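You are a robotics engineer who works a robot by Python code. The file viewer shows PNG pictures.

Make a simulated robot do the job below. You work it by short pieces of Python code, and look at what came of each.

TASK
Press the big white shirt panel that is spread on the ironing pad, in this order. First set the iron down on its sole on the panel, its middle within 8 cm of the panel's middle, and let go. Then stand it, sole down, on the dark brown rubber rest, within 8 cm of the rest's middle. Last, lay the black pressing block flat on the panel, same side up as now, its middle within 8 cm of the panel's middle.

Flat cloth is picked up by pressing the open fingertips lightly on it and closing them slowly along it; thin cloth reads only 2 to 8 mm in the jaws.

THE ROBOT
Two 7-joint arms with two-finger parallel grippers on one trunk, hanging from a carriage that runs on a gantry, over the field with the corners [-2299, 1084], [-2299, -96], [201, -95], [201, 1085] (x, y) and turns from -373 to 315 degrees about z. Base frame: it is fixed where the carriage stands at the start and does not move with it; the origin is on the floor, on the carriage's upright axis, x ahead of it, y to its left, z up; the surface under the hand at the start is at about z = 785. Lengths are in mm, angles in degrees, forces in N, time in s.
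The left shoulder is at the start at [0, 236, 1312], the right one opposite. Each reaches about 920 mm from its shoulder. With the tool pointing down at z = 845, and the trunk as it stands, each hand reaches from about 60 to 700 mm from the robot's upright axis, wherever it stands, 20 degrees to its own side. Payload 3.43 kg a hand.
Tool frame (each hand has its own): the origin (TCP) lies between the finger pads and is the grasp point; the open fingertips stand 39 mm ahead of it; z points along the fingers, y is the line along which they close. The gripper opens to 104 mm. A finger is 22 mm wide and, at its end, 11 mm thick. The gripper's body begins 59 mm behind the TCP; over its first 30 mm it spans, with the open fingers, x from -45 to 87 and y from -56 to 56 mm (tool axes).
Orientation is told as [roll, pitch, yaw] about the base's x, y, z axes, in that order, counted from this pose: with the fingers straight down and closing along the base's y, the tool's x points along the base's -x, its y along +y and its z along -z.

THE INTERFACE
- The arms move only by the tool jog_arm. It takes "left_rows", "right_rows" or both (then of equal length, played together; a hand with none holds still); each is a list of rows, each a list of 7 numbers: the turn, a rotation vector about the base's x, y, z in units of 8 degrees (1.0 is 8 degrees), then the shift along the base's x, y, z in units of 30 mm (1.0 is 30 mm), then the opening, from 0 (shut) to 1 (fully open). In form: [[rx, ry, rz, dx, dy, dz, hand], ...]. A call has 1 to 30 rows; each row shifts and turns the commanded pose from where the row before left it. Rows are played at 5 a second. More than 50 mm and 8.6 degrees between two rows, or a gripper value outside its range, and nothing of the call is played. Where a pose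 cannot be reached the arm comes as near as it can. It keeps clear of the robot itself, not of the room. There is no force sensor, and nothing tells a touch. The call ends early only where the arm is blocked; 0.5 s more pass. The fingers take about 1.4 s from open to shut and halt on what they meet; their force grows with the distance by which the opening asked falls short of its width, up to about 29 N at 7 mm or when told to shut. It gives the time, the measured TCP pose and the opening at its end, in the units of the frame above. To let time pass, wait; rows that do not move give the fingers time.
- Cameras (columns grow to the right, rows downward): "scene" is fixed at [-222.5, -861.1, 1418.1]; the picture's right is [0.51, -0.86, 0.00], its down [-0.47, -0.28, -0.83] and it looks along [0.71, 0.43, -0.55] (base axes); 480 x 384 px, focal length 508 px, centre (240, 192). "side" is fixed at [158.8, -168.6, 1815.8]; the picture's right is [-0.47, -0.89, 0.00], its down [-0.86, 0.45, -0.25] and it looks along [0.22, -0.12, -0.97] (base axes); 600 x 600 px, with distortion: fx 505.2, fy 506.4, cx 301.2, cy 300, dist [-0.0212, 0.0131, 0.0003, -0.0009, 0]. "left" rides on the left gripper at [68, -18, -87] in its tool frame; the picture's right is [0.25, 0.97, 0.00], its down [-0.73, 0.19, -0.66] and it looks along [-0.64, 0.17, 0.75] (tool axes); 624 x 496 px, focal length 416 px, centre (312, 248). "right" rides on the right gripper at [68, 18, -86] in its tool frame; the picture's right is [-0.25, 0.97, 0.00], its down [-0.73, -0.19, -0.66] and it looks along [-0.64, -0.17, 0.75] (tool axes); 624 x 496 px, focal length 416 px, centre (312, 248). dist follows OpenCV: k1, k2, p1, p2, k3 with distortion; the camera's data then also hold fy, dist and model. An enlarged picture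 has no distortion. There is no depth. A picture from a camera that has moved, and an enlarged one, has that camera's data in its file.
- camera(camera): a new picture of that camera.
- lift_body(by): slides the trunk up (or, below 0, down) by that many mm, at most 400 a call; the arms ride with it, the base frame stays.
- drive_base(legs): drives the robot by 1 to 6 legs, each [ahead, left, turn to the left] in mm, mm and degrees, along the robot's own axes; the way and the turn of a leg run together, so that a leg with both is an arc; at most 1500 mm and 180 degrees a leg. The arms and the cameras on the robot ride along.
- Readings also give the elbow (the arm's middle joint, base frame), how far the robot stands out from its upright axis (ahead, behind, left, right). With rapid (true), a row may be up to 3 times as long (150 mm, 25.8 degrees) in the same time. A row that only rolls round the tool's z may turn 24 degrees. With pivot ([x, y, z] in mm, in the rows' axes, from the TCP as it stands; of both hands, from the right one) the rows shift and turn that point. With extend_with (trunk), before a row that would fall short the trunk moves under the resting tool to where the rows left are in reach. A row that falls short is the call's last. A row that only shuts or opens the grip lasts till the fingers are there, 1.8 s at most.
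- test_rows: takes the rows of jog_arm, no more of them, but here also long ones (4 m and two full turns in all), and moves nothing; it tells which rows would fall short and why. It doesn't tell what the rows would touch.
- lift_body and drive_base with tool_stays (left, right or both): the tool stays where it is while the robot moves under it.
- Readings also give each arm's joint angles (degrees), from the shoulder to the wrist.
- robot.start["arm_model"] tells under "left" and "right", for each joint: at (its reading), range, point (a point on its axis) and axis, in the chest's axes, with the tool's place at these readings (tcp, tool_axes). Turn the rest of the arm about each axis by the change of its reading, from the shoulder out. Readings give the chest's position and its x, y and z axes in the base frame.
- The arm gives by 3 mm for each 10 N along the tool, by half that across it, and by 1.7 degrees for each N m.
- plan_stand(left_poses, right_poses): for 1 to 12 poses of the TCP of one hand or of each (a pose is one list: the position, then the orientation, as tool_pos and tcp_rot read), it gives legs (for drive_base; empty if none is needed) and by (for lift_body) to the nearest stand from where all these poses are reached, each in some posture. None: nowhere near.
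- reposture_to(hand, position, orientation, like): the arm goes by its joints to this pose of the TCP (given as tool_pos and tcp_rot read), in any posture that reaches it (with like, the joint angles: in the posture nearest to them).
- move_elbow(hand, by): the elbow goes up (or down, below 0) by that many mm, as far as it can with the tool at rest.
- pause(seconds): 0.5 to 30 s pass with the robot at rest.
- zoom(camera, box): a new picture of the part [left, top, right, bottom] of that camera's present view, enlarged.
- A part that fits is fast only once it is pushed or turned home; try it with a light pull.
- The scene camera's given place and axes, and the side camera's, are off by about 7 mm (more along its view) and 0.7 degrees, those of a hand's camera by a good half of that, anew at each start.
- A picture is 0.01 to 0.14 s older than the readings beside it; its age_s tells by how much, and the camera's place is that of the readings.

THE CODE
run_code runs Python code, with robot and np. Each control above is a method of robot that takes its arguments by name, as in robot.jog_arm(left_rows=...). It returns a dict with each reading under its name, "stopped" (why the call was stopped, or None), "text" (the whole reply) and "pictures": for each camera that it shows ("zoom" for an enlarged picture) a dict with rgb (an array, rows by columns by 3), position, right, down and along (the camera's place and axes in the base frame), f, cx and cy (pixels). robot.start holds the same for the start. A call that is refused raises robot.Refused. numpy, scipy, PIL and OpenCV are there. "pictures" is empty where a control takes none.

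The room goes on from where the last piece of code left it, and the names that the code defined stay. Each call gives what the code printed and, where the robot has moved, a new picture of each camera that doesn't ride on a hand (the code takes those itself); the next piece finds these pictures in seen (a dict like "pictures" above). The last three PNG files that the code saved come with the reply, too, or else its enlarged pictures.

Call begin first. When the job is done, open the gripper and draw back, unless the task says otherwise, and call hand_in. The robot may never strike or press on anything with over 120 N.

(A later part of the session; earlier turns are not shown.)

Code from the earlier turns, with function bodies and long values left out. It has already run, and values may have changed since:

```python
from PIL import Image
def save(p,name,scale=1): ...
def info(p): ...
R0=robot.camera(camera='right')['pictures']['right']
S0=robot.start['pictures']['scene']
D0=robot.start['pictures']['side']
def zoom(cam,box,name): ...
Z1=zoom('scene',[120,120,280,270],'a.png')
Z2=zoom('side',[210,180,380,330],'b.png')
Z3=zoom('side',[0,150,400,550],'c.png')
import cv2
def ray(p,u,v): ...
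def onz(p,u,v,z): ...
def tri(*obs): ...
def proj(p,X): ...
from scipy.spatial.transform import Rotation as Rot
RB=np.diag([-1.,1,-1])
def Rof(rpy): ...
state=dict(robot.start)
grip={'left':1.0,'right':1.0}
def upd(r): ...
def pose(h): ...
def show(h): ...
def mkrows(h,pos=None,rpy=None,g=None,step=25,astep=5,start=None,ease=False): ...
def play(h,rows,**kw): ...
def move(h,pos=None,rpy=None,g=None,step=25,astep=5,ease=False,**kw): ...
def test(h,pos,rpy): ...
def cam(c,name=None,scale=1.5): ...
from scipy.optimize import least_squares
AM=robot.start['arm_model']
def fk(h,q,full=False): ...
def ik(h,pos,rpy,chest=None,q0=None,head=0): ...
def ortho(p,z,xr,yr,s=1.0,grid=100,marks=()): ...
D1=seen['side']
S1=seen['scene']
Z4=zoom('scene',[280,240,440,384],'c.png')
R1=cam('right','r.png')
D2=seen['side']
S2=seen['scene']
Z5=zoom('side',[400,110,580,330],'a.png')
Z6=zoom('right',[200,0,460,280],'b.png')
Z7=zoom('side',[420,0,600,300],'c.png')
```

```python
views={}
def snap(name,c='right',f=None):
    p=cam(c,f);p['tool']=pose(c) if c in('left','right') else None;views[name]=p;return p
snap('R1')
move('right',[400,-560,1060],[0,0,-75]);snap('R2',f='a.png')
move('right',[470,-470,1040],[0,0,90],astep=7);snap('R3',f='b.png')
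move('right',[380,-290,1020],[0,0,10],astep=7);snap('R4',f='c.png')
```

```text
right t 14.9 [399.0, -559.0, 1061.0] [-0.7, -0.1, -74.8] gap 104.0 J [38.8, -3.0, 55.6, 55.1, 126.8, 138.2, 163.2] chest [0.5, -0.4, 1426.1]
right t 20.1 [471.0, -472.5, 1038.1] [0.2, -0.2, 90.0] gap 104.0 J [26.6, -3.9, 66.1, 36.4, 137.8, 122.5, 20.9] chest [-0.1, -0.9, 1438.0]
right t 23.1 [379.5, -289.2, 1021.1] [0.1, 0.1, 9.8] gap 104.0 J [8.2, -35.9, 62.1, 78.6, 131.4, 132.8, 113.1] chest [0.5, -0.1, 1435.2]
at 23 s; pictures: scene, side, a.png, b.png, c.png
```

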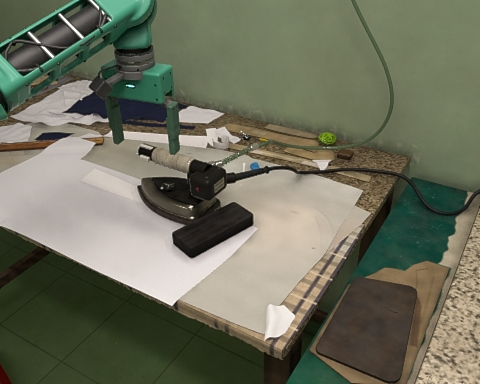

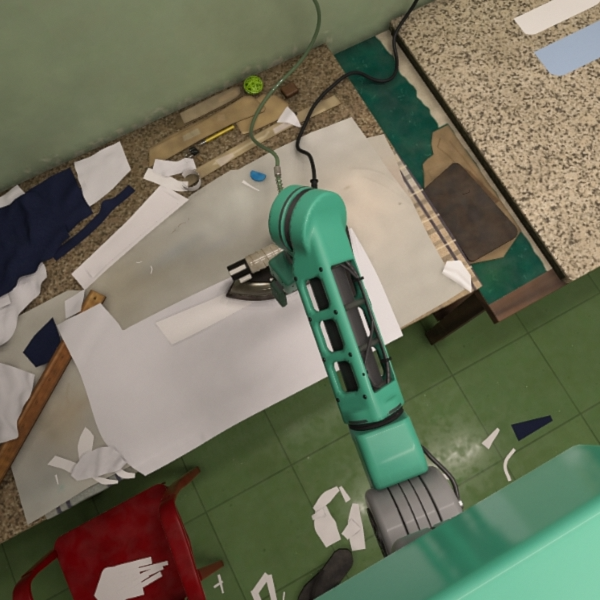

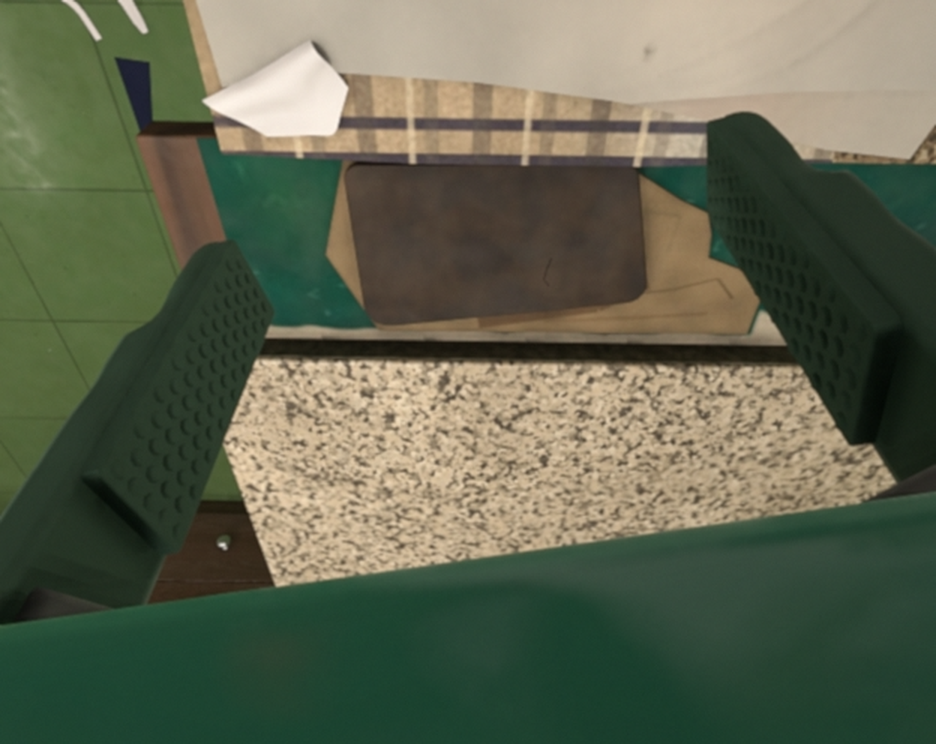

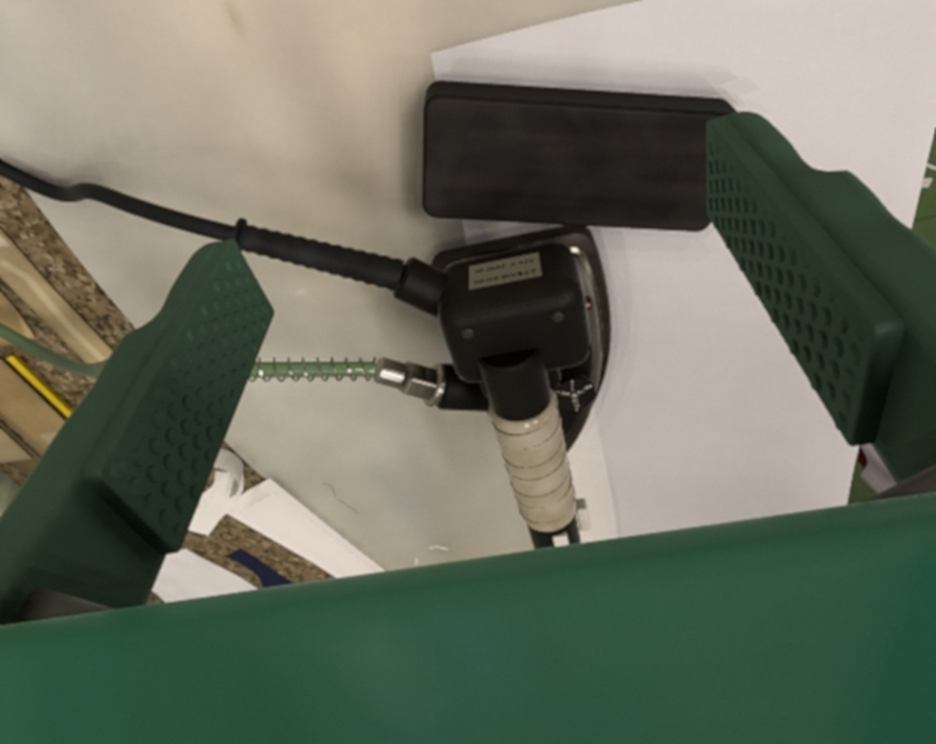

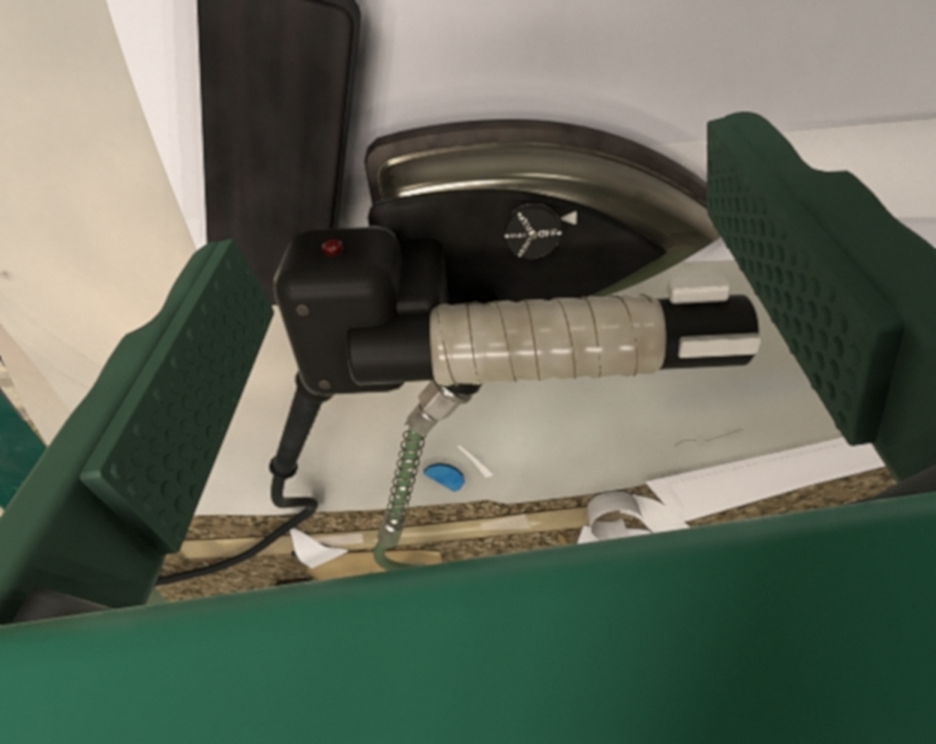

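```python
R2,R3,R4=views['R2'],views['R3'],views['R4']
for p in (R0,R1,R2,R3,R4,Z6): p['cam']='right'
for p in (Z1,Z4,S0,S1,S2): p['cam']='scene'
for p in (Z2,Z3,Z5,Z7,D0,D1,D2): p['cam']='side'
def h(p,u,v): return (p,u/1.5,v/1.5)
OBS={
'spot':[h(R0,322,122),h(R1,677,301),h(R2,649,50),h(R4,5,274),(Z5,52,257),(S2,319,247)],
'screwA':[h(R0,740,101),h(R3,467,333),h(R4,324,384),(Z1,287,126),(Z2,365,193)],
'screwB':[h(R3,558,317),h(R4,302,310),(Z1,257,148),(Z2,400,257)],
'red':[h(R3,589,305),h(R4,332,246),(Z1,234,177),(Z2,393,304)],
'dial':[h(R3,574,393),h(R4,532,233),(Z1,159,167),(Z2,244,366)],
'pcorner':[h(R0,516,69),h(R3,431,53),(Z1,387,277),(Z2,497,206)],
'knee':[h(R2,545,275),(Z4,332,193),(Z5,241,227),(Z6,276,293)],
'end1':[h(R2,551,258),(Z4,305,179),(Z5,220,232),(Z6,302,295)],
'cardfront':[h(R2,327,256),(Z5,335,402),(Z6,279,33)],
'papertip':[h(R2,203,101),(Z5,246,497)],
'blue':[h(R4,444,476),(Z1,379,117),(Z2,169,21)],
'padcorner':[h(R0,420,396),h(R1,634,485),(Z7,98,238)],
'button':[h(R4,719,346),(Z1,103,68),(Z2,97,353)],
'ring':[h(R0,619,268),h(R3,241,234),h(R4,284,467),(Z1,411,127),(Z2,367,40)],
'cardfar':[(Z4,418,55),(Z5,142,62),(Z6,279,463)],
'ball':[h(R0,629,499),(S2,327,139),(D2,253,85)],
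}
CAL={'right':np.zeros(6),'scene':np.zeros(6),'side':np.zeros(6),'left':np.zeros(6)}
def corr(p,c=None,cal=None):
    c=c or p['cam'];d=(cal or CAL)[c]
    M=np.stack([p['right'],p['down'],p['along']],1)
    q=dict(p);q['position']=p['position']+M@d[:3]
    M2=M@Rot.from_rotvec(np.radians(d[3:])).as_matrix()
    q['right'],q['down'],q['along']=M2.T;q['cam']=c
    return q
def BA(cams=('right','scene','side')):
    names=list(OBS);X0=np.concatenate([tri(*OBS[n])[0] for n in names]);nc=len(cams)
    def f(x):
        cal={c:x[6*i:6*i+6] for i,c in enumerate(cams)};res=[]
        for i,n in enumerate(names):
            X=x[6*nc+3*i:6*nc+3*i+3]
            for p,u,v in OBS[n]:
                sig=max(1.0,p['f']/900)*(1.3 if p['cam'] in('right','left') else 1)
                res+=list((proj(corr(p,cal=cal),X)-[u-.5,v-.5])/sig)
        for c in cams:
            k=.55 if c in('right','left') else 1
            res+=list(cal[c]/(k*np.array([5,5,8,.5,.5,.5])))
        return np.array(res)
    s=least_squares(f,np.concatenate([np.zeros(6*nc),X0]),loss='soft_l1')
    for i,c in enumerate(cams): CAL[c]=s.x[6*i:6*i+6];print(c,CAL[c])
    PT={}
    for i,n in enumerate(names):
        X=s.x[6*nc+3*i:6*nc+3*i+3];PT[n]=X
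        print(n,X.round(1),[round(float(np.linalg.norm(proj(corr(p),X)-[u-.5,v-.5])),1) for p,u,v in OBS[n]])
    return PT
PT=BA()
```

```text
right [ 0.11  1.52  0.68 -0.28  0.02 -0.19]
scene [-2.8   1.24  1.31  0.08 -0.53  0.6 ]
side [ 0.1  -2.76  4.99 -0.2  -0.44  0.29]
spot [ 493.2 -581.9  783.9] [1.1, 0.6, 1.6, 0.7, 0.6, 5.2]
screwA [ 498.  -365.7  896.6] [2.0, 0.1, 0.6, 2.7, 0.6]
screwB [ 455.5 -365.   897.5] [0.1, 0.4, 0.5, 0.3]
red [ 439.7 -352.6  875.8] [0.8, 0.7, 0.6, 0.4]
dial [ 455.4 -266.2  847.7] [0.8, 0.1, 0.9, 0.5]
pcorner [ 492.9 -458.   784.9] [0.8, 0.5, 0.6, 0.5]
knee [ 457.5 -757.7  734.9] [2.5, 0.5, 0.5, 0.5]
end1 [ 460.4 -738.7  735.9] [0.5, 0.4, 1.1, 0.2]
cardfront [ 287.5 -742.9  730.4] [0.4, 0.2, 0.2]
papertip [ 248.  -608.8  789. ] [0.3, 0.3]
blue [ 696.9 -334.2  791.5] [1.1, 0.7, 1.1]
padcorner [ 733.  -593.6  784.4] [1.4, 0.6, 0.6]
button [ 480.4 -194.3  908.2] [0.2, 0.9, 0.6]
ring [ 596.3 -421.1  858.8] [1.2, 2.1, 0.6, 0.4, 0.5]
cardfar [ 636.  -770.6  727.4] [0.6, 0.9, 1.6]
ball [ 915.2 -428.9  792.4] [0.8, 0.7, 0.3]
at 23 s; pictures: none, as the robot has not moved
```

```python
a=np.hstack([ortho(corr(R1),735.5,(230,650),(-900,-600),1.5,50),ortho(corr(R2),735.5,(230,650),(-900,-600),1.5,50)])
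Image.fromarray(a).save('a.png')
def bright(p,g=.6):
    q=dict(p);q['rgb']=(255*(p['rgb']/255.)**g).astype('u1');return q
a=np.vstack([np.hstack([ortho(bright(corr(p)),z,(330,600),(-480,-130),1.6,50) for p in (Z2,R4)]) for z in (790,888)])
Image.fromarray(a).save('b.png')
cs=corr(S2);cr1=corr(R1);cz7=corr(Z7)
for z in (740,750,760,770,780):
  print(z,'R1',[onz(cr1,u/1.5,v/1.5,z)[:2] for u,v in [(334,0),(438,560)]],'side',[onz(cz7,u,v,z)[:2] for u,v in [(178,52),(512,535)]],'scene',[onz(cs,u,v,z)[:2] for u,v in [(479,213),(421,383)]],'R2',[onz(corr(R2),u/1.5,v/1.5,z)[:2] for u,v in [(270,358),(790,366)]])
```

```text
740 R1 [array([ 262.46, -829.77]), array([ 934.18, -831.1 ])] side [array([ 944.58, -835.6 ]), array([ 207.5 , -834.31])] scene [array([ 841.2 , -833.12]), array([ 331.17, -836.75])] R2 [array([ 227.34, -840.12]), array([ 676.46, -840.32])]
750 R1 [array([ 260.83, -827.75]), array([ 918.47, -829.06])] side [array([ 937.28, -829.4 ]), array([ 207.08, -828.12])] scene [array([ 825.46, -833.49]), array([ 322.97, -837.07])] R2 [array([ 231.54, -831.53]), array([ 669.66, -831.72])]
760 R1 [array([ 259.19, -825.73]), array([ 902.76, -827.01])] side [array([ 929.98, -823.19]), array([ 206.66, -821.93])] scene [array([ 809.71, -833.87]), array([ 314.77, -837.39])] R2 [array([ 235.74, -822.93]), array([ 662.86, -823.12])]
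770 R1 [array([ 257.55, -823.72]), array([ 887.05, -824.97])] side [array([ 922.68, -816.98]), array([ 206.24, -815.73])] scene [array([ 793.97, -834.24]), array([ 306.57, -837.71])] R2 [array([ 239.93, -814.34]), array([ 656.06, -814.52])]
780 R1 [array([ 255.91, -821.7 ]), array([ 871.34, -822.92])] side [array([ 915.38, -810.78]), array([ 205.81, -809.54])] scene [array([ 778.23, -834.62]), array([ 298.36, -838.03])] R2 [array([ 244.13, -805.74]), array([ 649.26, -805.92])]
at 23 s; pictures: a.png, b.png
```

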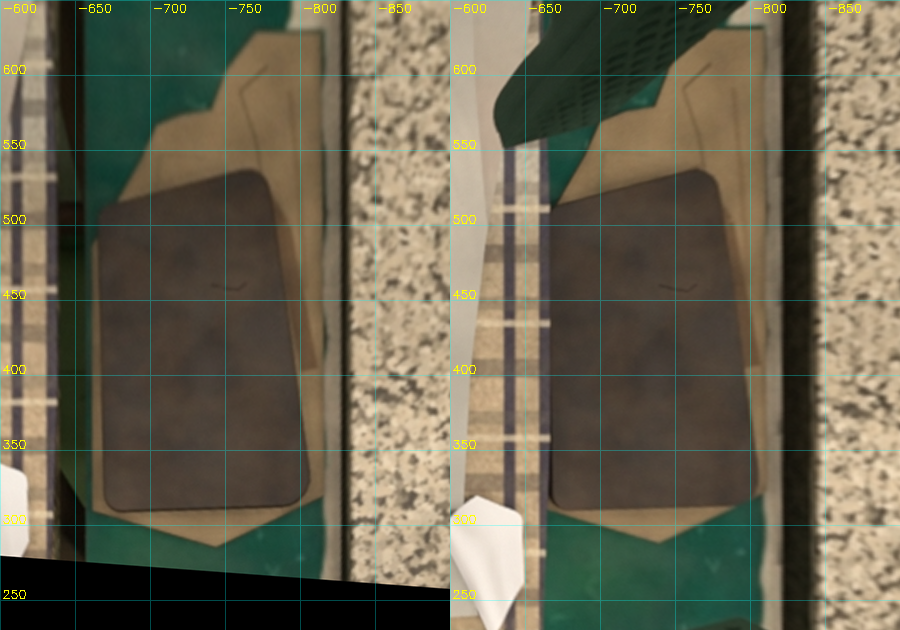

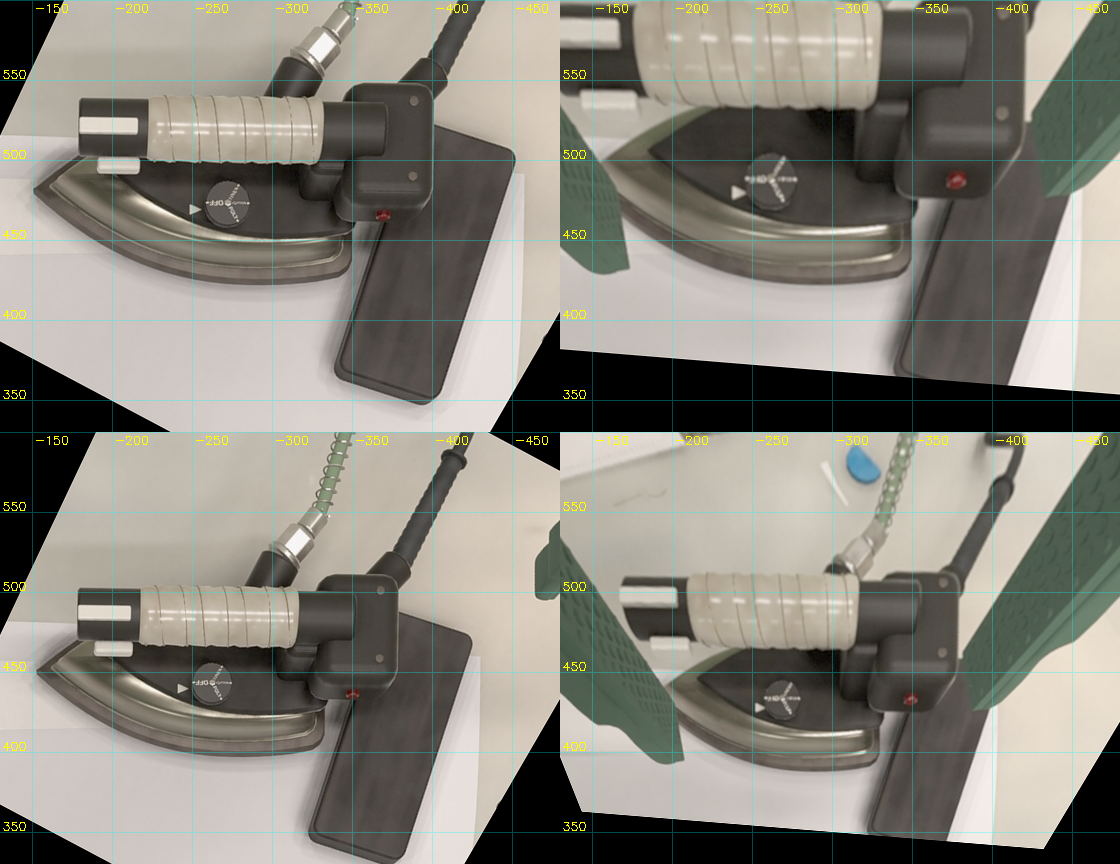

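```python
move('right',[483,-278,1000],[0,0,89.5],g=0.75,astep=7)
move('right',[483,-278,960],[0,0,89.5],step=12)
p=snap('R5');p['cam']='right'
def mark(p,pts,name,scale=1.5,gam=1):
    im=np.array(Image.fromarray(bright(p,gam)['rgb']).resize((int(p['rgb'].shape[1]*scale),int(p['rgb'].shape[0]*scale)),Image.LANCZOS))
    q=corr(p)
    for X in pts:
        u,v=(proj(q,X)+.5)*scale;cv2.drawMarker(im,(int(u),int(v)),(255,0,0),cv2.MARKER_CROSS,10,1)
    Image.fromarray(im).save(name)
mark(p,[[483+dx,y,891] for dx in(-17.5,0,17.5) for y in (-220,-278,-315)]+[PT['dial'],PT['screwA'],PT['screwB']],'r.png',gam=.75)
```

```text
right t 26.1 [482.6, -277.0, 998.1] [0.3, -0.1, 89.7] gap 78.2 J [4.9, -12.7, 59.8, 50.9, 138.1, 121.8, 43.5] chest [-1.0, -1.3, 1438.1]
right t 27.3 [485.2, -278.4, 962.0] [-0.3, 0.1, 89.6] gap 78.2 J [4.9, -11.1, 54.5, 51.4, 141.3, 116.0, 46.8] chest [0.8, 0.1, 1433.7]
at 27 s; pictures: scene, side, r.png
```

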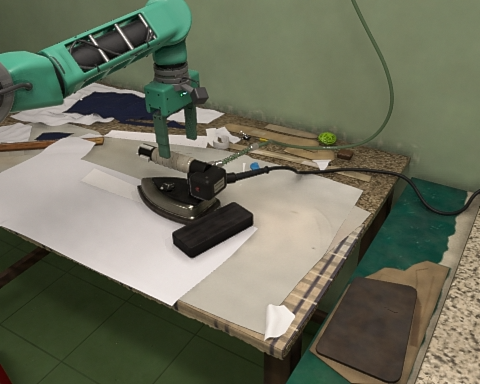

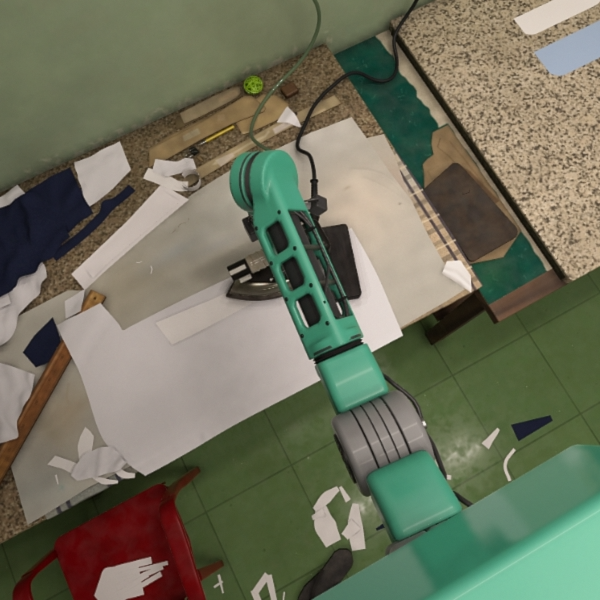

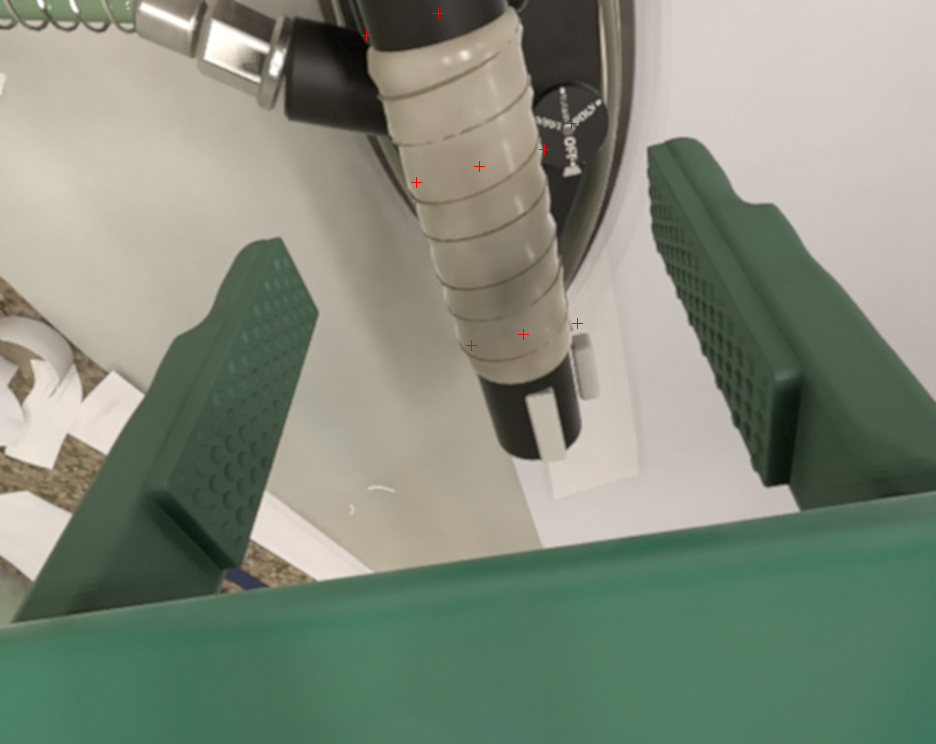

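```python
def goto(hh,pos,rpy,g=None,step=20,astep=5,tol=1.2,ease=True,**kw):
    r=move(hh,pos,rpy,g,step,astep,ease=ease,**kw)
    if r.get('stopped'): return r
    e=np.linalg.norm(pose(hh)[0]-pos)
    if tol and tol<e<8: r=move(hh,pos,rpy)
    return r
goto('right',[485,-278,902],[0,0,88.7],step=10)
p=snap('R6',f='a.png');p['cam']='right'
Z=zoom('scene',[110,90,270,240],'b.png')
```

```text
right t 29.7 [483.6, -278.4, 900.9] [-0.2, 0.0, 88.8] gap 78.2 J [4.8, -7.7, 46.4, 48.8, 146.5, 105.7, 53.2] chest [0.7, 0.1, 1433.7]
right t 30.2 [485.8, -278.1, 901.6] [0.5, -0.1, 88.0] gap 78.2 J [4.9, -6.3, 45.9, 47.7, 146.3, 106.3, 53.2] chest [1.0, 0.0, 1433.7]
{'position': array([-222.5, -861.1, 1418.1]), 'right': array([ 0.51, -0.86,  0.  ]), 'down': array([-0.47, -0.28, -0.83]), 'along': array([ 0.71,  0.43, -0.55]), 'f': 1299.1, 'cx': 368.0, 'cy': 261.1, 'age_s': 0.087, 'rgb': (384, 480, 3)}
at 30 s; pictures: scene, side, a.png, b.png
```

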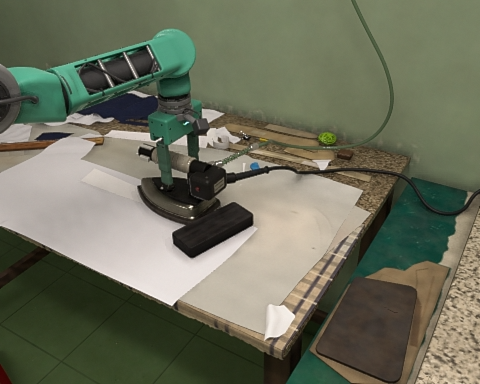

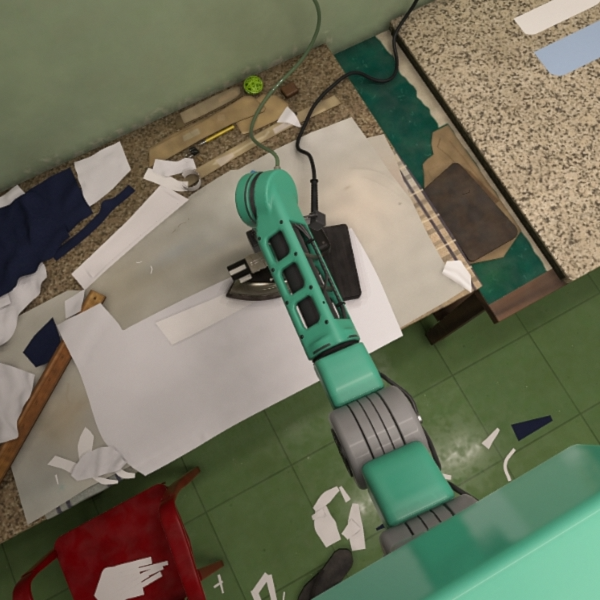

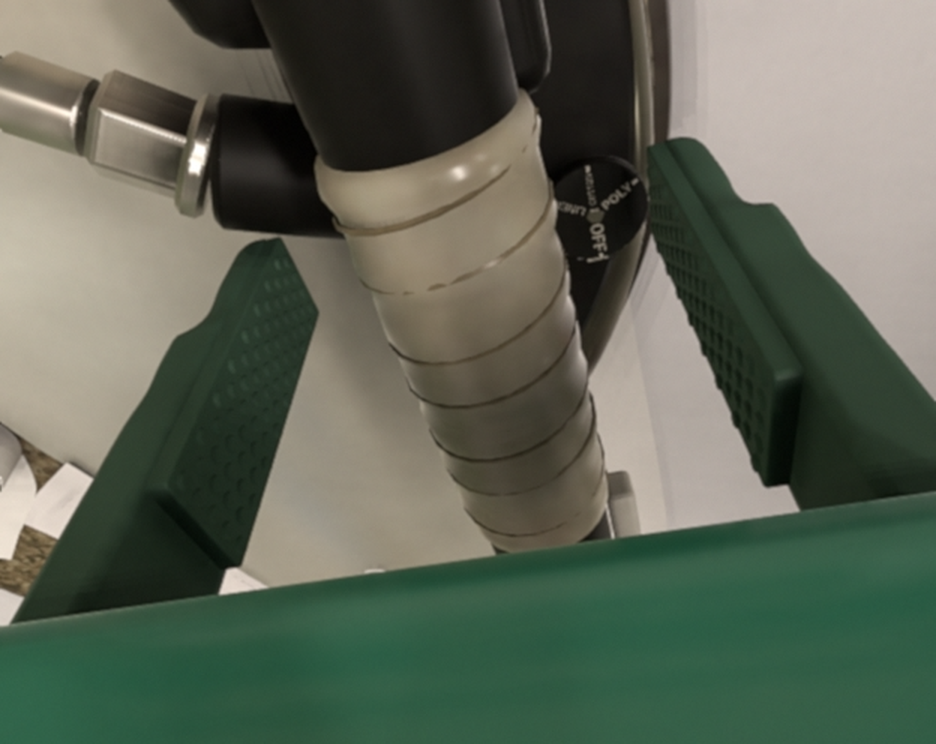

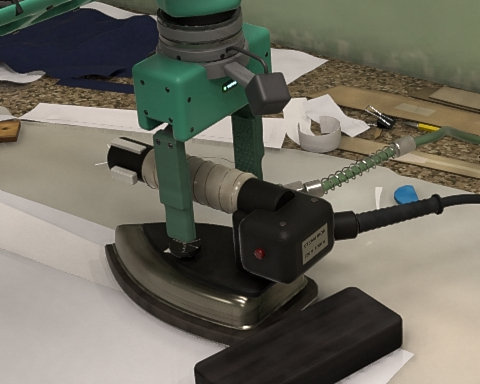

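```python
def hand(hh,g,n=3):
    return play(hh,[[0,0,0,0,0,0,g]]*n)
def rel(hh,d,n,rv=(0,0,0),g=None,**kw):
    g=grip[hh] if g is None else g
    return play(hh,[[x/8/n for x in rv]+[x/30/n for x in d]+[g]]*n,**kw)
hand('right',0.45,1)
hand('right',0.0,3)
G0=pose('right');p=snap('R7',f='a.png');p['cam']='right'
rel('right',[0,0,25],8)
p=snap('R8',f='c.png');p['cam']='right'
Z=zoom('scene',[110,90,270,240],'b.png')
```

```text
right t 31.1 [484.2, -276.3, 900.5] [0.5, -0.1, 88.0] gap 46.7 J [4.9, -6.5, 46.0, 47.8, 146.3, 106.3, 53.2] chest [0.7, 0.1, 1433.7]
right t 32.7 [484.2, -276.3, 900.2] [0.4, 0.0, 88.4] gap 31.8 J [4.8, -6.4, 45.9, 47.8, 146.3, 106.2, 53.1] chest [0.4, 0.2, 1433.7]
right t 34.8 [484.5, -279.3, 927.7] [0.2, 0.3, 88.3] gap 32.5 J [4.8, -8.4, 49.2, 50.1, 143.8, 110.9, 50.9] chest [0.6, 0.1, 1433.7]
{'position': array([-222.5, -861.1, 1418.1]), 'right': array([ 0.51, -0.86,  0.  ]), 'down': array([-0.47, -0.28, -0.83]), 'along': array([ 0.71,  0.43, -0.55]), 'f': 1299.1, 'cx': 368.0, 'cy': 261.1, 'age_s': 0.09, 'rgb': (384, 480, 3)}
at 36 s; pictures: scene, side, a.png, c.png, b.png
```

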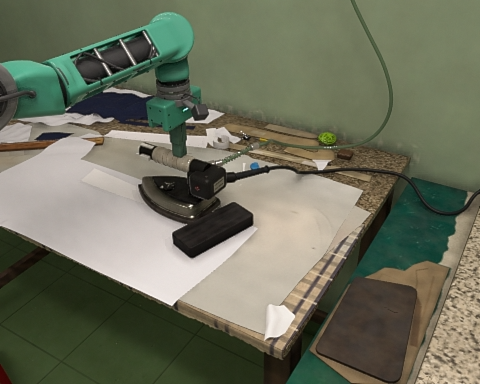

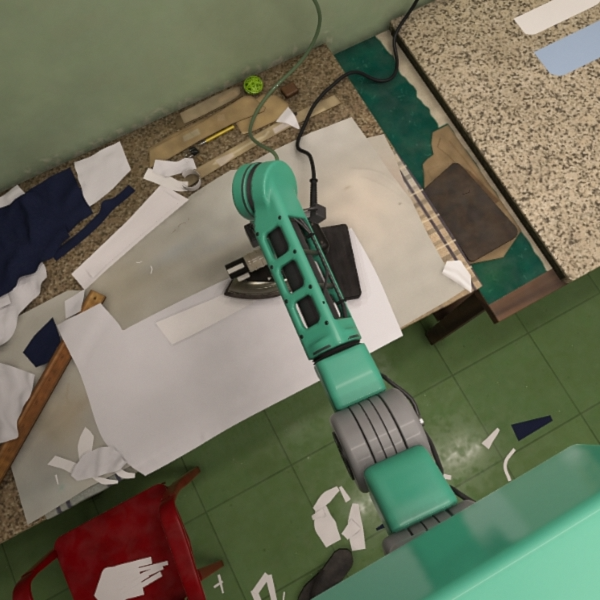

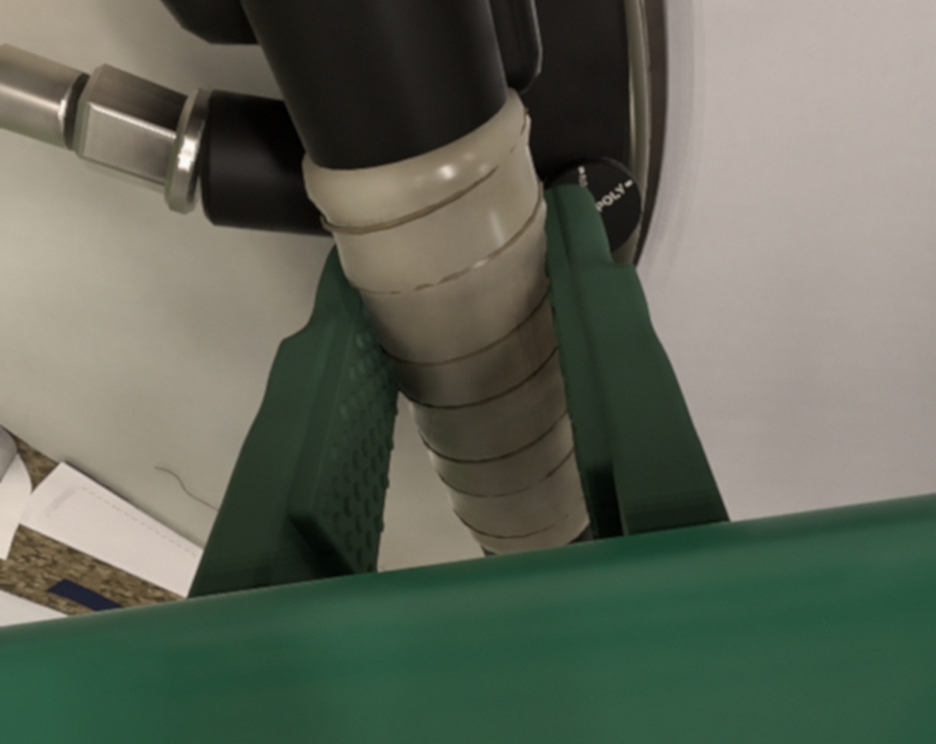

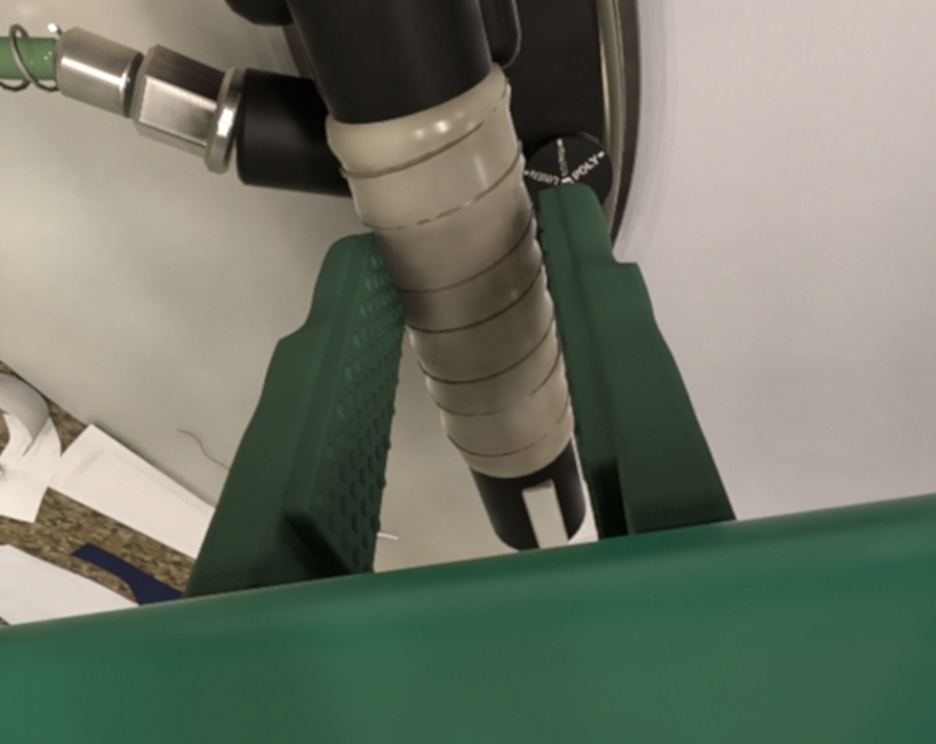

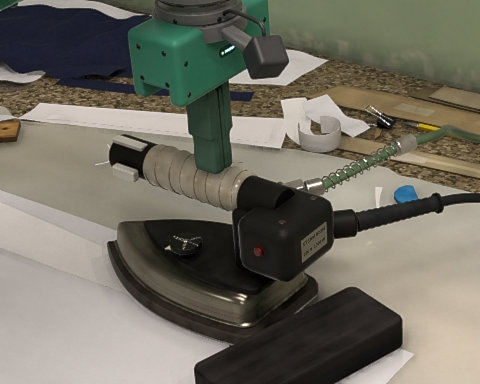

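```python
Za=robot.zoom(camera='scene',box=[120,120,280,270])['pictures']['zoom']
rel('right',[0,0,-5],4)
Zb=robot.zoom(camera='scene',box=[120,120,280,270])['pictures']['zoom']
hand('right',0.4,2);hand('right',0.75,2)
Zc=robot.zoom(camera='scene',box=[120,120,280,270])['pictures']['zoom']
def track(A,B,u,v,r=14,s=14):
    a=cv2.cvtColor(A['rgb'],cv2.COLOR_RGB2GRAY);b=cv2.cvtColor(B['rgb'],cv2.COLOR_RGB2GRAY)
    t=a[v-r:v+r,u-r:u+r];w=b[v-r-s:v+r+s,u-r-s:u+r+s]
    k=4;m=cv2.matchTemplate(cv2.resize(w,None,fx=k,fy=k,interpolation=cv2.INTER_CUBIC),cv2.resize(t,None,fx=k,fy=k,interpolation=cv2.INTER_CUBIC),cv2.TM_CCOEFF_NORMED)
    _,mx,_,l=cv2.minMaxLoc(m);return (l[0]/k-s,l[1]/k-s,round(mx,2))
for nm,B in (('held',Za),('lowered',Zb),('open',Zc)):
    print(nm,[track(Z1,B,u,v) for u,v in [(84,172),(98,97),(234,177),(290,165),(217,240),(217,350),(379,117)]])
Image.fromarray(np.vstack([np.hstack([Z1['rgb'],Za['rgb']]),np.hstack([Zb['rgb'],Zc['rgb']])])).save('a.png')
```

```text
right t 36.8 [487.5, -277.4, 929.7] [0.0, 0.2, 88.3] gap 0.1 J [4.8, -8.1, 49.0, 50.0, 144.0, 110.8, 50.9] chest [0.8, -0.3, 1433.9]
right t 38.2 [483.9, -277.2, 921.7] [0.4, 0.2, 88.3] gap 42.3 J [4.7, -7.9, 48.3, 49.5, 144.1, 110.0, 51.5] chest [0.7, 0.1, 1433.6]
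right t 39.4 [483.9, -277.2, 921.8] [0.4, 0.2, 88.3] gap 78.0 J [4.7, -7.9, 48.3, 49.5, 144.1, 110.0, 51.5] chest [0.7, 0.1, 1433.7]
held [(2.0, -3.0, 0.99), (1.25, -2.5, 0.99), (-1.0, -2.25, 0.83), (-1.0, -1.75, 0.97), (0.0, -2.5, 0.96), (0.0, 0.0, 1.0), (-0.25, -0.75, 0.97)]
lowered [(2.25, -3.25, 0.99), (2.0, -3.25, 0.98), (-0.5, -3.0, 0.82), (-0.5, -2.0, 0.93), (-0.25, -3.0, 0.98), (0.0, 0.0, 1.0), (0.0, -0.25, 0.99)]
open [(2.25, -3.5, 0.99), (1.75, -3.5, 0.98), (-0.25, -2.75, 0.85), (-0.5, -2.0, 0.93), (-0.25, -3.0, 0.98), (0.0, 0.0, 1.0), (-0.25, -0.5, 0.98)]
at 39 s; pictures: scene, side, a.png
```

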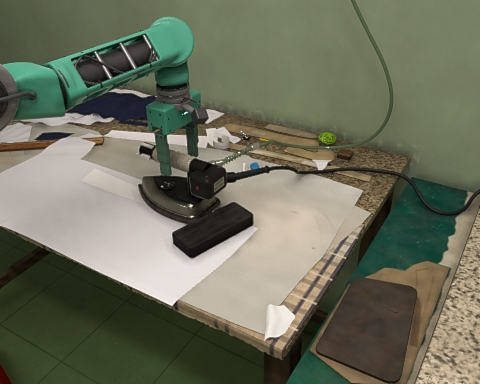

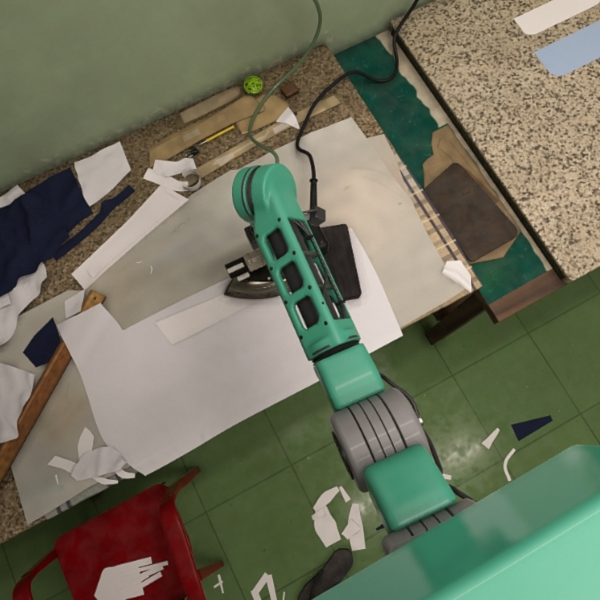

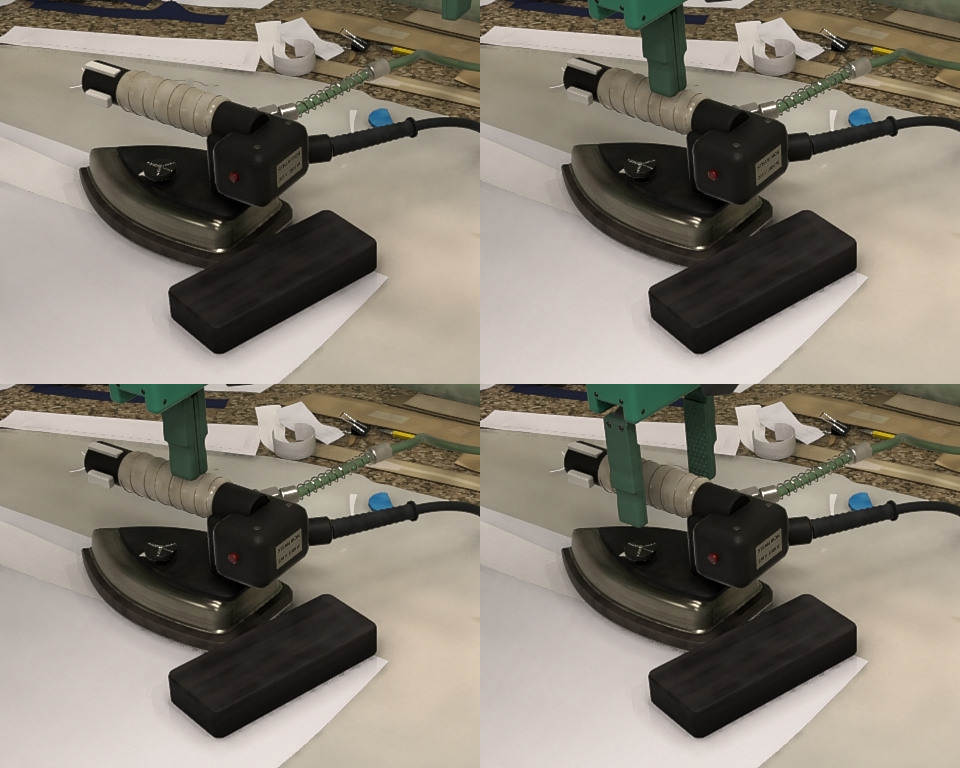

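```python
Zd=robot.zoom(camera='scene',box=[130,100,220,190])['pictures']['zoom'];Zd['cam']='scene'
def toolpts(hh,pts):
    P,r=pose(hh);T=Rof(r)@RB;return [P+T@np.array(q,float) for q in pts]
g=state['right_finger_gap']/2
tp=toolpts('right',[[sx*11,sy*(g+t),zz] for sx in(-1,1) for sy in(-1,1) for t in (0,11) for zz in (39,)]+[[0,0,0]])
mark(Zd,tp+[[487,y,891] for y in (-180,-220,-278,-315)],'a.png',2,.7)
p=snap('R9');p['cam']='right'
mark(p,tp+[[487+dx,y,891] for dx in(-17.5,0,17.5) for y in (-220,-278,-315)],'b.png',1.5,.7)
Zb['cam']='scene'
mark(Zb,[[487.5,-277.4,929.7-d] for d in (0,10,20,30,39)],'c.png',2,.7)
```

```text
at 39 s; pictures: a.png, b.png, c.png
```

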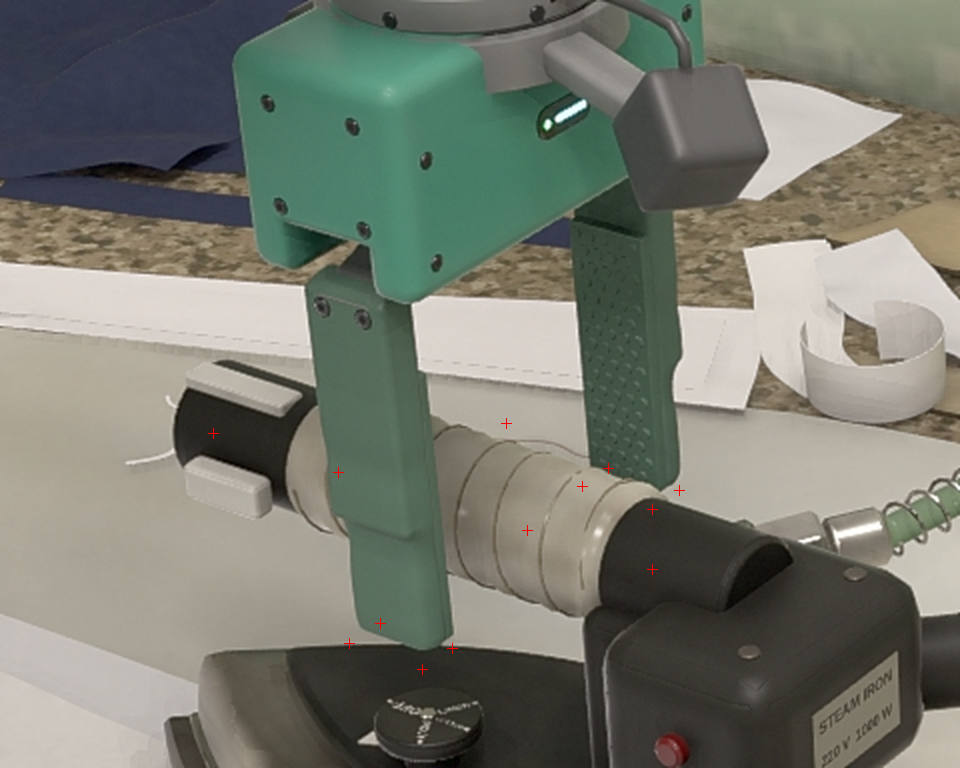

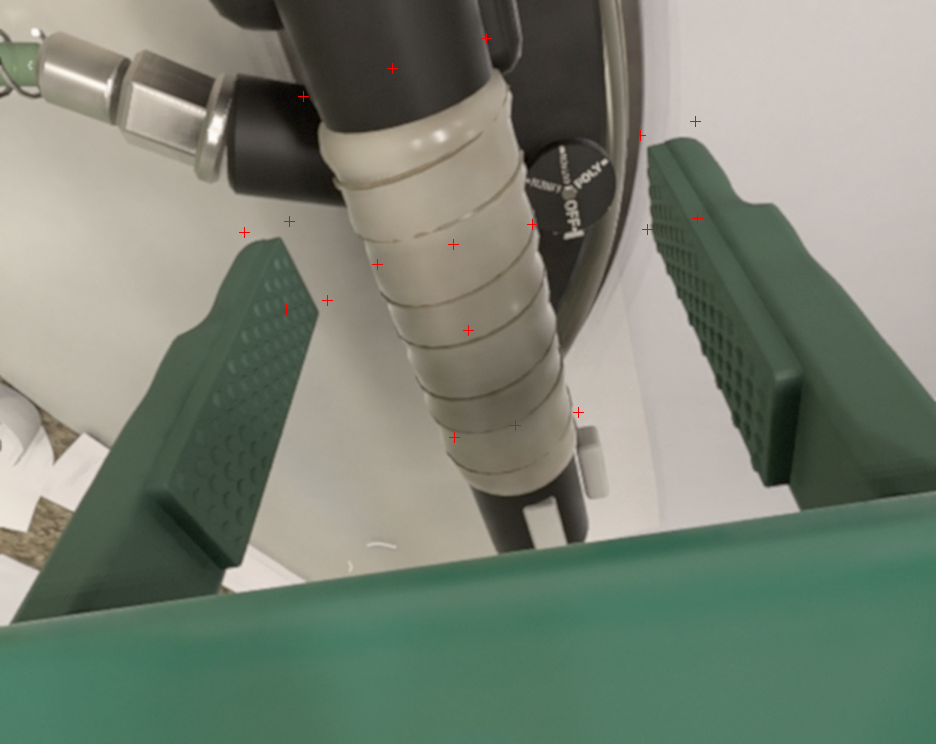

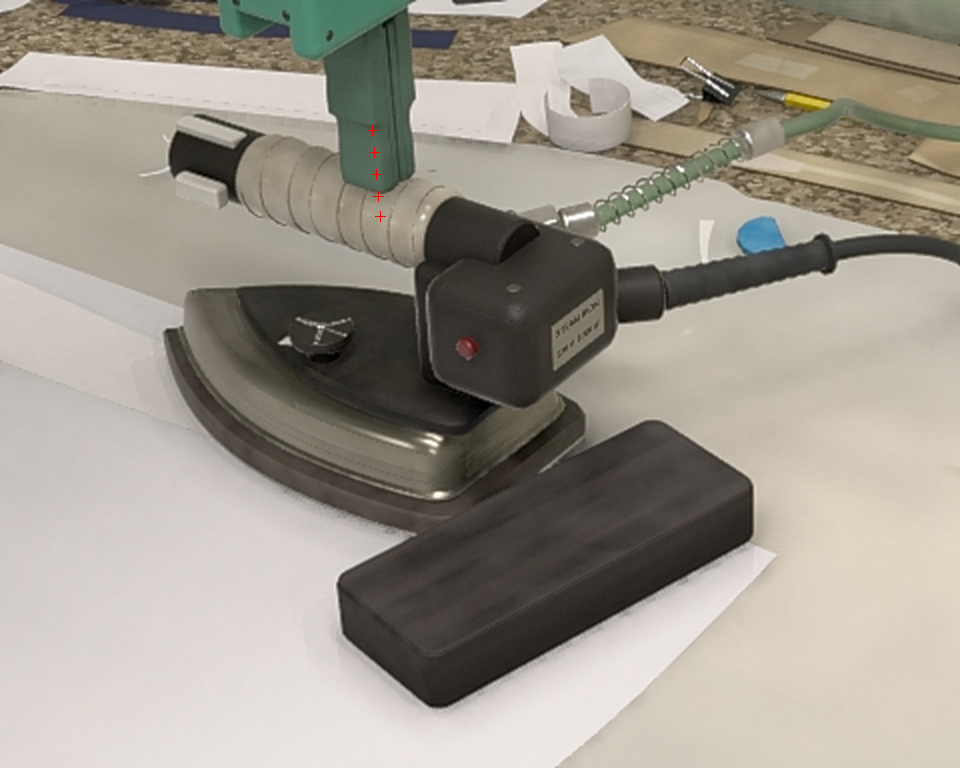

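```python
move('right',[484,-277,1010],None,step=15)
def rpy_of(R): return Rot.from_matrix(R).as_euler('xyz',degrees=True)
def side(theta,az,flip=False):
    # fingers point to azimuth az, theta from straight down; closing direction in the vertical plane
    return rpy_of(Rof([0,0,az])@Rof([0,-theta,0])@Rof([0,0,-90 if flip else 90]))
def ikbest(hh,pos,rpy,chest=None,head=0,n=12):
    rg=np.array(AM[hh]['range']);out=[];rs=np.random.RandomState(0)
    for i in range(n):
        q0=None if i==0 else rs.uniform(rg[:,0],rg[:,1])
        q,e,a=ik(hh,pos,rpy,chest,q0,head)
        if e<1.5 and a<1: out.append(q)
    return out
print(side(75,0),side(75,-90))
for cz in (1200,1311,1430):
  for name,pos,az in (('pick',[475,-280,894],0),('panel',[378,-160,894],0),('panel-30',[378,-160,894],-30),('rest',[395,-720,844],-90)):
    print(cz,name,ik('right',pos,side(75,az),[0,0,cz]))
```

```text
right t 41.1 [483.7, -278.7, 1013.3] [0.3, 0.3, 88.2] gap 78.0 J [4.8, -12.3, 59.7, 53.0, 135.5, 125.4, 42.7] chest [1.1, 0.1, 1435.8]
[-75.   0.  90.] [-75.   0.   0.]
1200 pick (array([  2., -19., -12., 136., 164.,  35.,  86.]), 15.5, 5.3)
1200 panel (array([-24., -58.,  26., 126., 121.,  36., 133.]), 0.0, 0.0)
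1200 panel-30 (array([-42., -49.,  41., 108.,  82.,  90., 140.]), 0.0, 0.0)
1200 rest (array([ 35.,  -4.,  35.,  61.,  91.,  67., 148.]), 0.0, 0.0)
1311 pick (array([  9., -66.,  78.,  61., 103., -11., 170.]), 0.0, 0.0)
1311 panel (array([-24., -51.,  20., 111.,  98.,  28., 163.]), 0.0, 0.0)
1311 panel-30 (array([-42., -46.,  37.,  91.,  79.,  84., 158.]), 0.0, 0.0)
1311 rest (array([ 35.,   6.,  23.,  48.,  82.,  62., 169.]), 0.0, 0.0)
1430 pick (array([  9., -42.,  51.,  53., 148., -18., 128.]), 0.0, 0.0)
1430 panel (array([-24., -26., -13., 111.,  91.,  27., 172.]), 13.4, 5.4)
1430 panel-30 (array([-42., -14., -12.,  96.,  76.,  81., 172.]), 0.5, 0.1)
1430 rest (array([ 36.,  25., -13.,  55.,  84.,  59., 172.]), 34.4, 7.9)
at 41 s; pictures: scene, side
```

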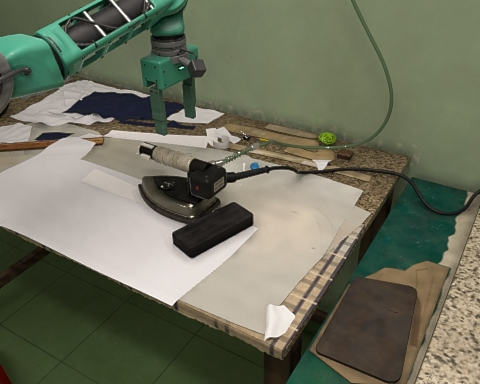

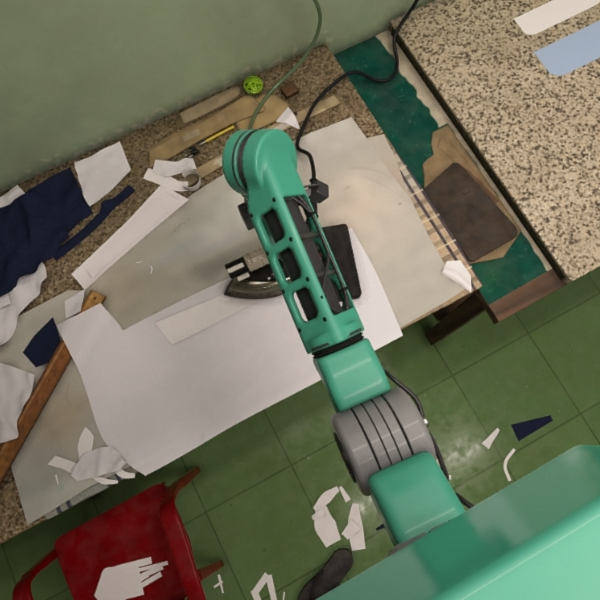

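```python
def manifold(hh,pos,rpy,chest,head=0,sgn=1):
    C=Rof([0,0,head]);P=C.T@(np.array(pos)-np.array(chest,float));T=C.T@Rof(rpy)@RB
    rg=np.array(AM[hh]['range']);out=[]
    for j2 in range(-60,61,15):
        best=None
        for j5 in (-90,0,90):
            q0=np.array([0,40,70,j5,50*sgn,0.])
            lo=np.delete(rg[:,0],1);hi=np.delete(rg[:,1],1)
            if sgn>0: lo[4]=0
            else: hi[4]=0
            hi[5]=400;lo[5]=-400
            def f(x):
                p,t=fk(hh,np.insert(x,1,j2));return np.concatenate([p-P,5*Rot.from_matrix(t@T.T).as_rotvec(degrees=True)])
            s=least_squares(f,q0,bounds=(lo,hi),max_nfev=30)
            if s.cost<.5: best=np.insert(s.x,1,j2);best[6]=(best[6]+180)%360-180;break
        if best is not None: out.append(best.round(0).astype(int).tolist())
    return out
import time;t0=time.time()
for chest in ([0,-90,1311],[0,-90,1400],[-100,-90,1250]):
  for name,pos,az in (('pick',[475,-280,894],0),('panel',[378,-160,894],0),('rest',[395,-720,844],-90)):
    print(chest,name,manifold('right',pos,side(75,az,True),chest))
print(time.time()-t0)
```

```text
[0, -90, 1311] pick [[-10, -60, 66, 71, 98, 11, -11], [-10, -45, 38, 90, 128, 15, -43], [-10, -30, 9, 108, 138, 18, -55], [-10, -15, -20, 123, 139, 19, -57]]
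[0, -90, 1311] panel [[-44, -60, 53, 85, 86, 50, -11], [-44, -45, 26, 102, 91, 51, -19], [-44, -30, -2, 118, 93, 52, -23]]
[0, -90, 1311] rest [[25, -15, 57, 29, 77, 72, -6], [25, 0, 13, 68, 81, 74, -17], [25, 15, -18, 85, 82, 75, -19]]
[0, -90, 1400] pick [[-10, -45, 50, 62, 49, 14, 37], [-10, -30, 18, 85, 78, 11, 9], [-10, -15, -12, 102, 89, 11, -2]]
[0, -90, 1400] panel [[-44, -60, 72, 49, 67, 50, 14], [-44, -45, 37, 77, 76, 49, 2], [-44, -30, 7, 96, 81, 49, -4], [-44, -15, -23, 111, 81, 49, -5]]
[0, -90, 1400] rest [[25, 15, -3, 53, 74, 72, 1]]
[-100, -90, 1250] pick [[-7, -45, 74, 57, 144, 15, -61], [-7, -30, 43, 81, 154, 23, -75], [-7, -15, 14, 99, 156, 28, -80], [-7, 0, -15, 115, 156, 30, -81]]
[-100, -90, 1250] panel [[-31, -60, 79, 65, 99, 37, -22], [-31, -45, 51, 85, 108, 41, -35], [-31, -30, 24, 102, 113, 44, -44], [-31, -15, -4, 118, 115, 46, -47]]
[-100, -90, 1250] rest [[21, 15, 17, 53, 81, 81, -23], [21, 30, -16, 72, 81, 82, -25]]
16.587337732315063
at 41 s; pictures: none, as the robot has not moved
```

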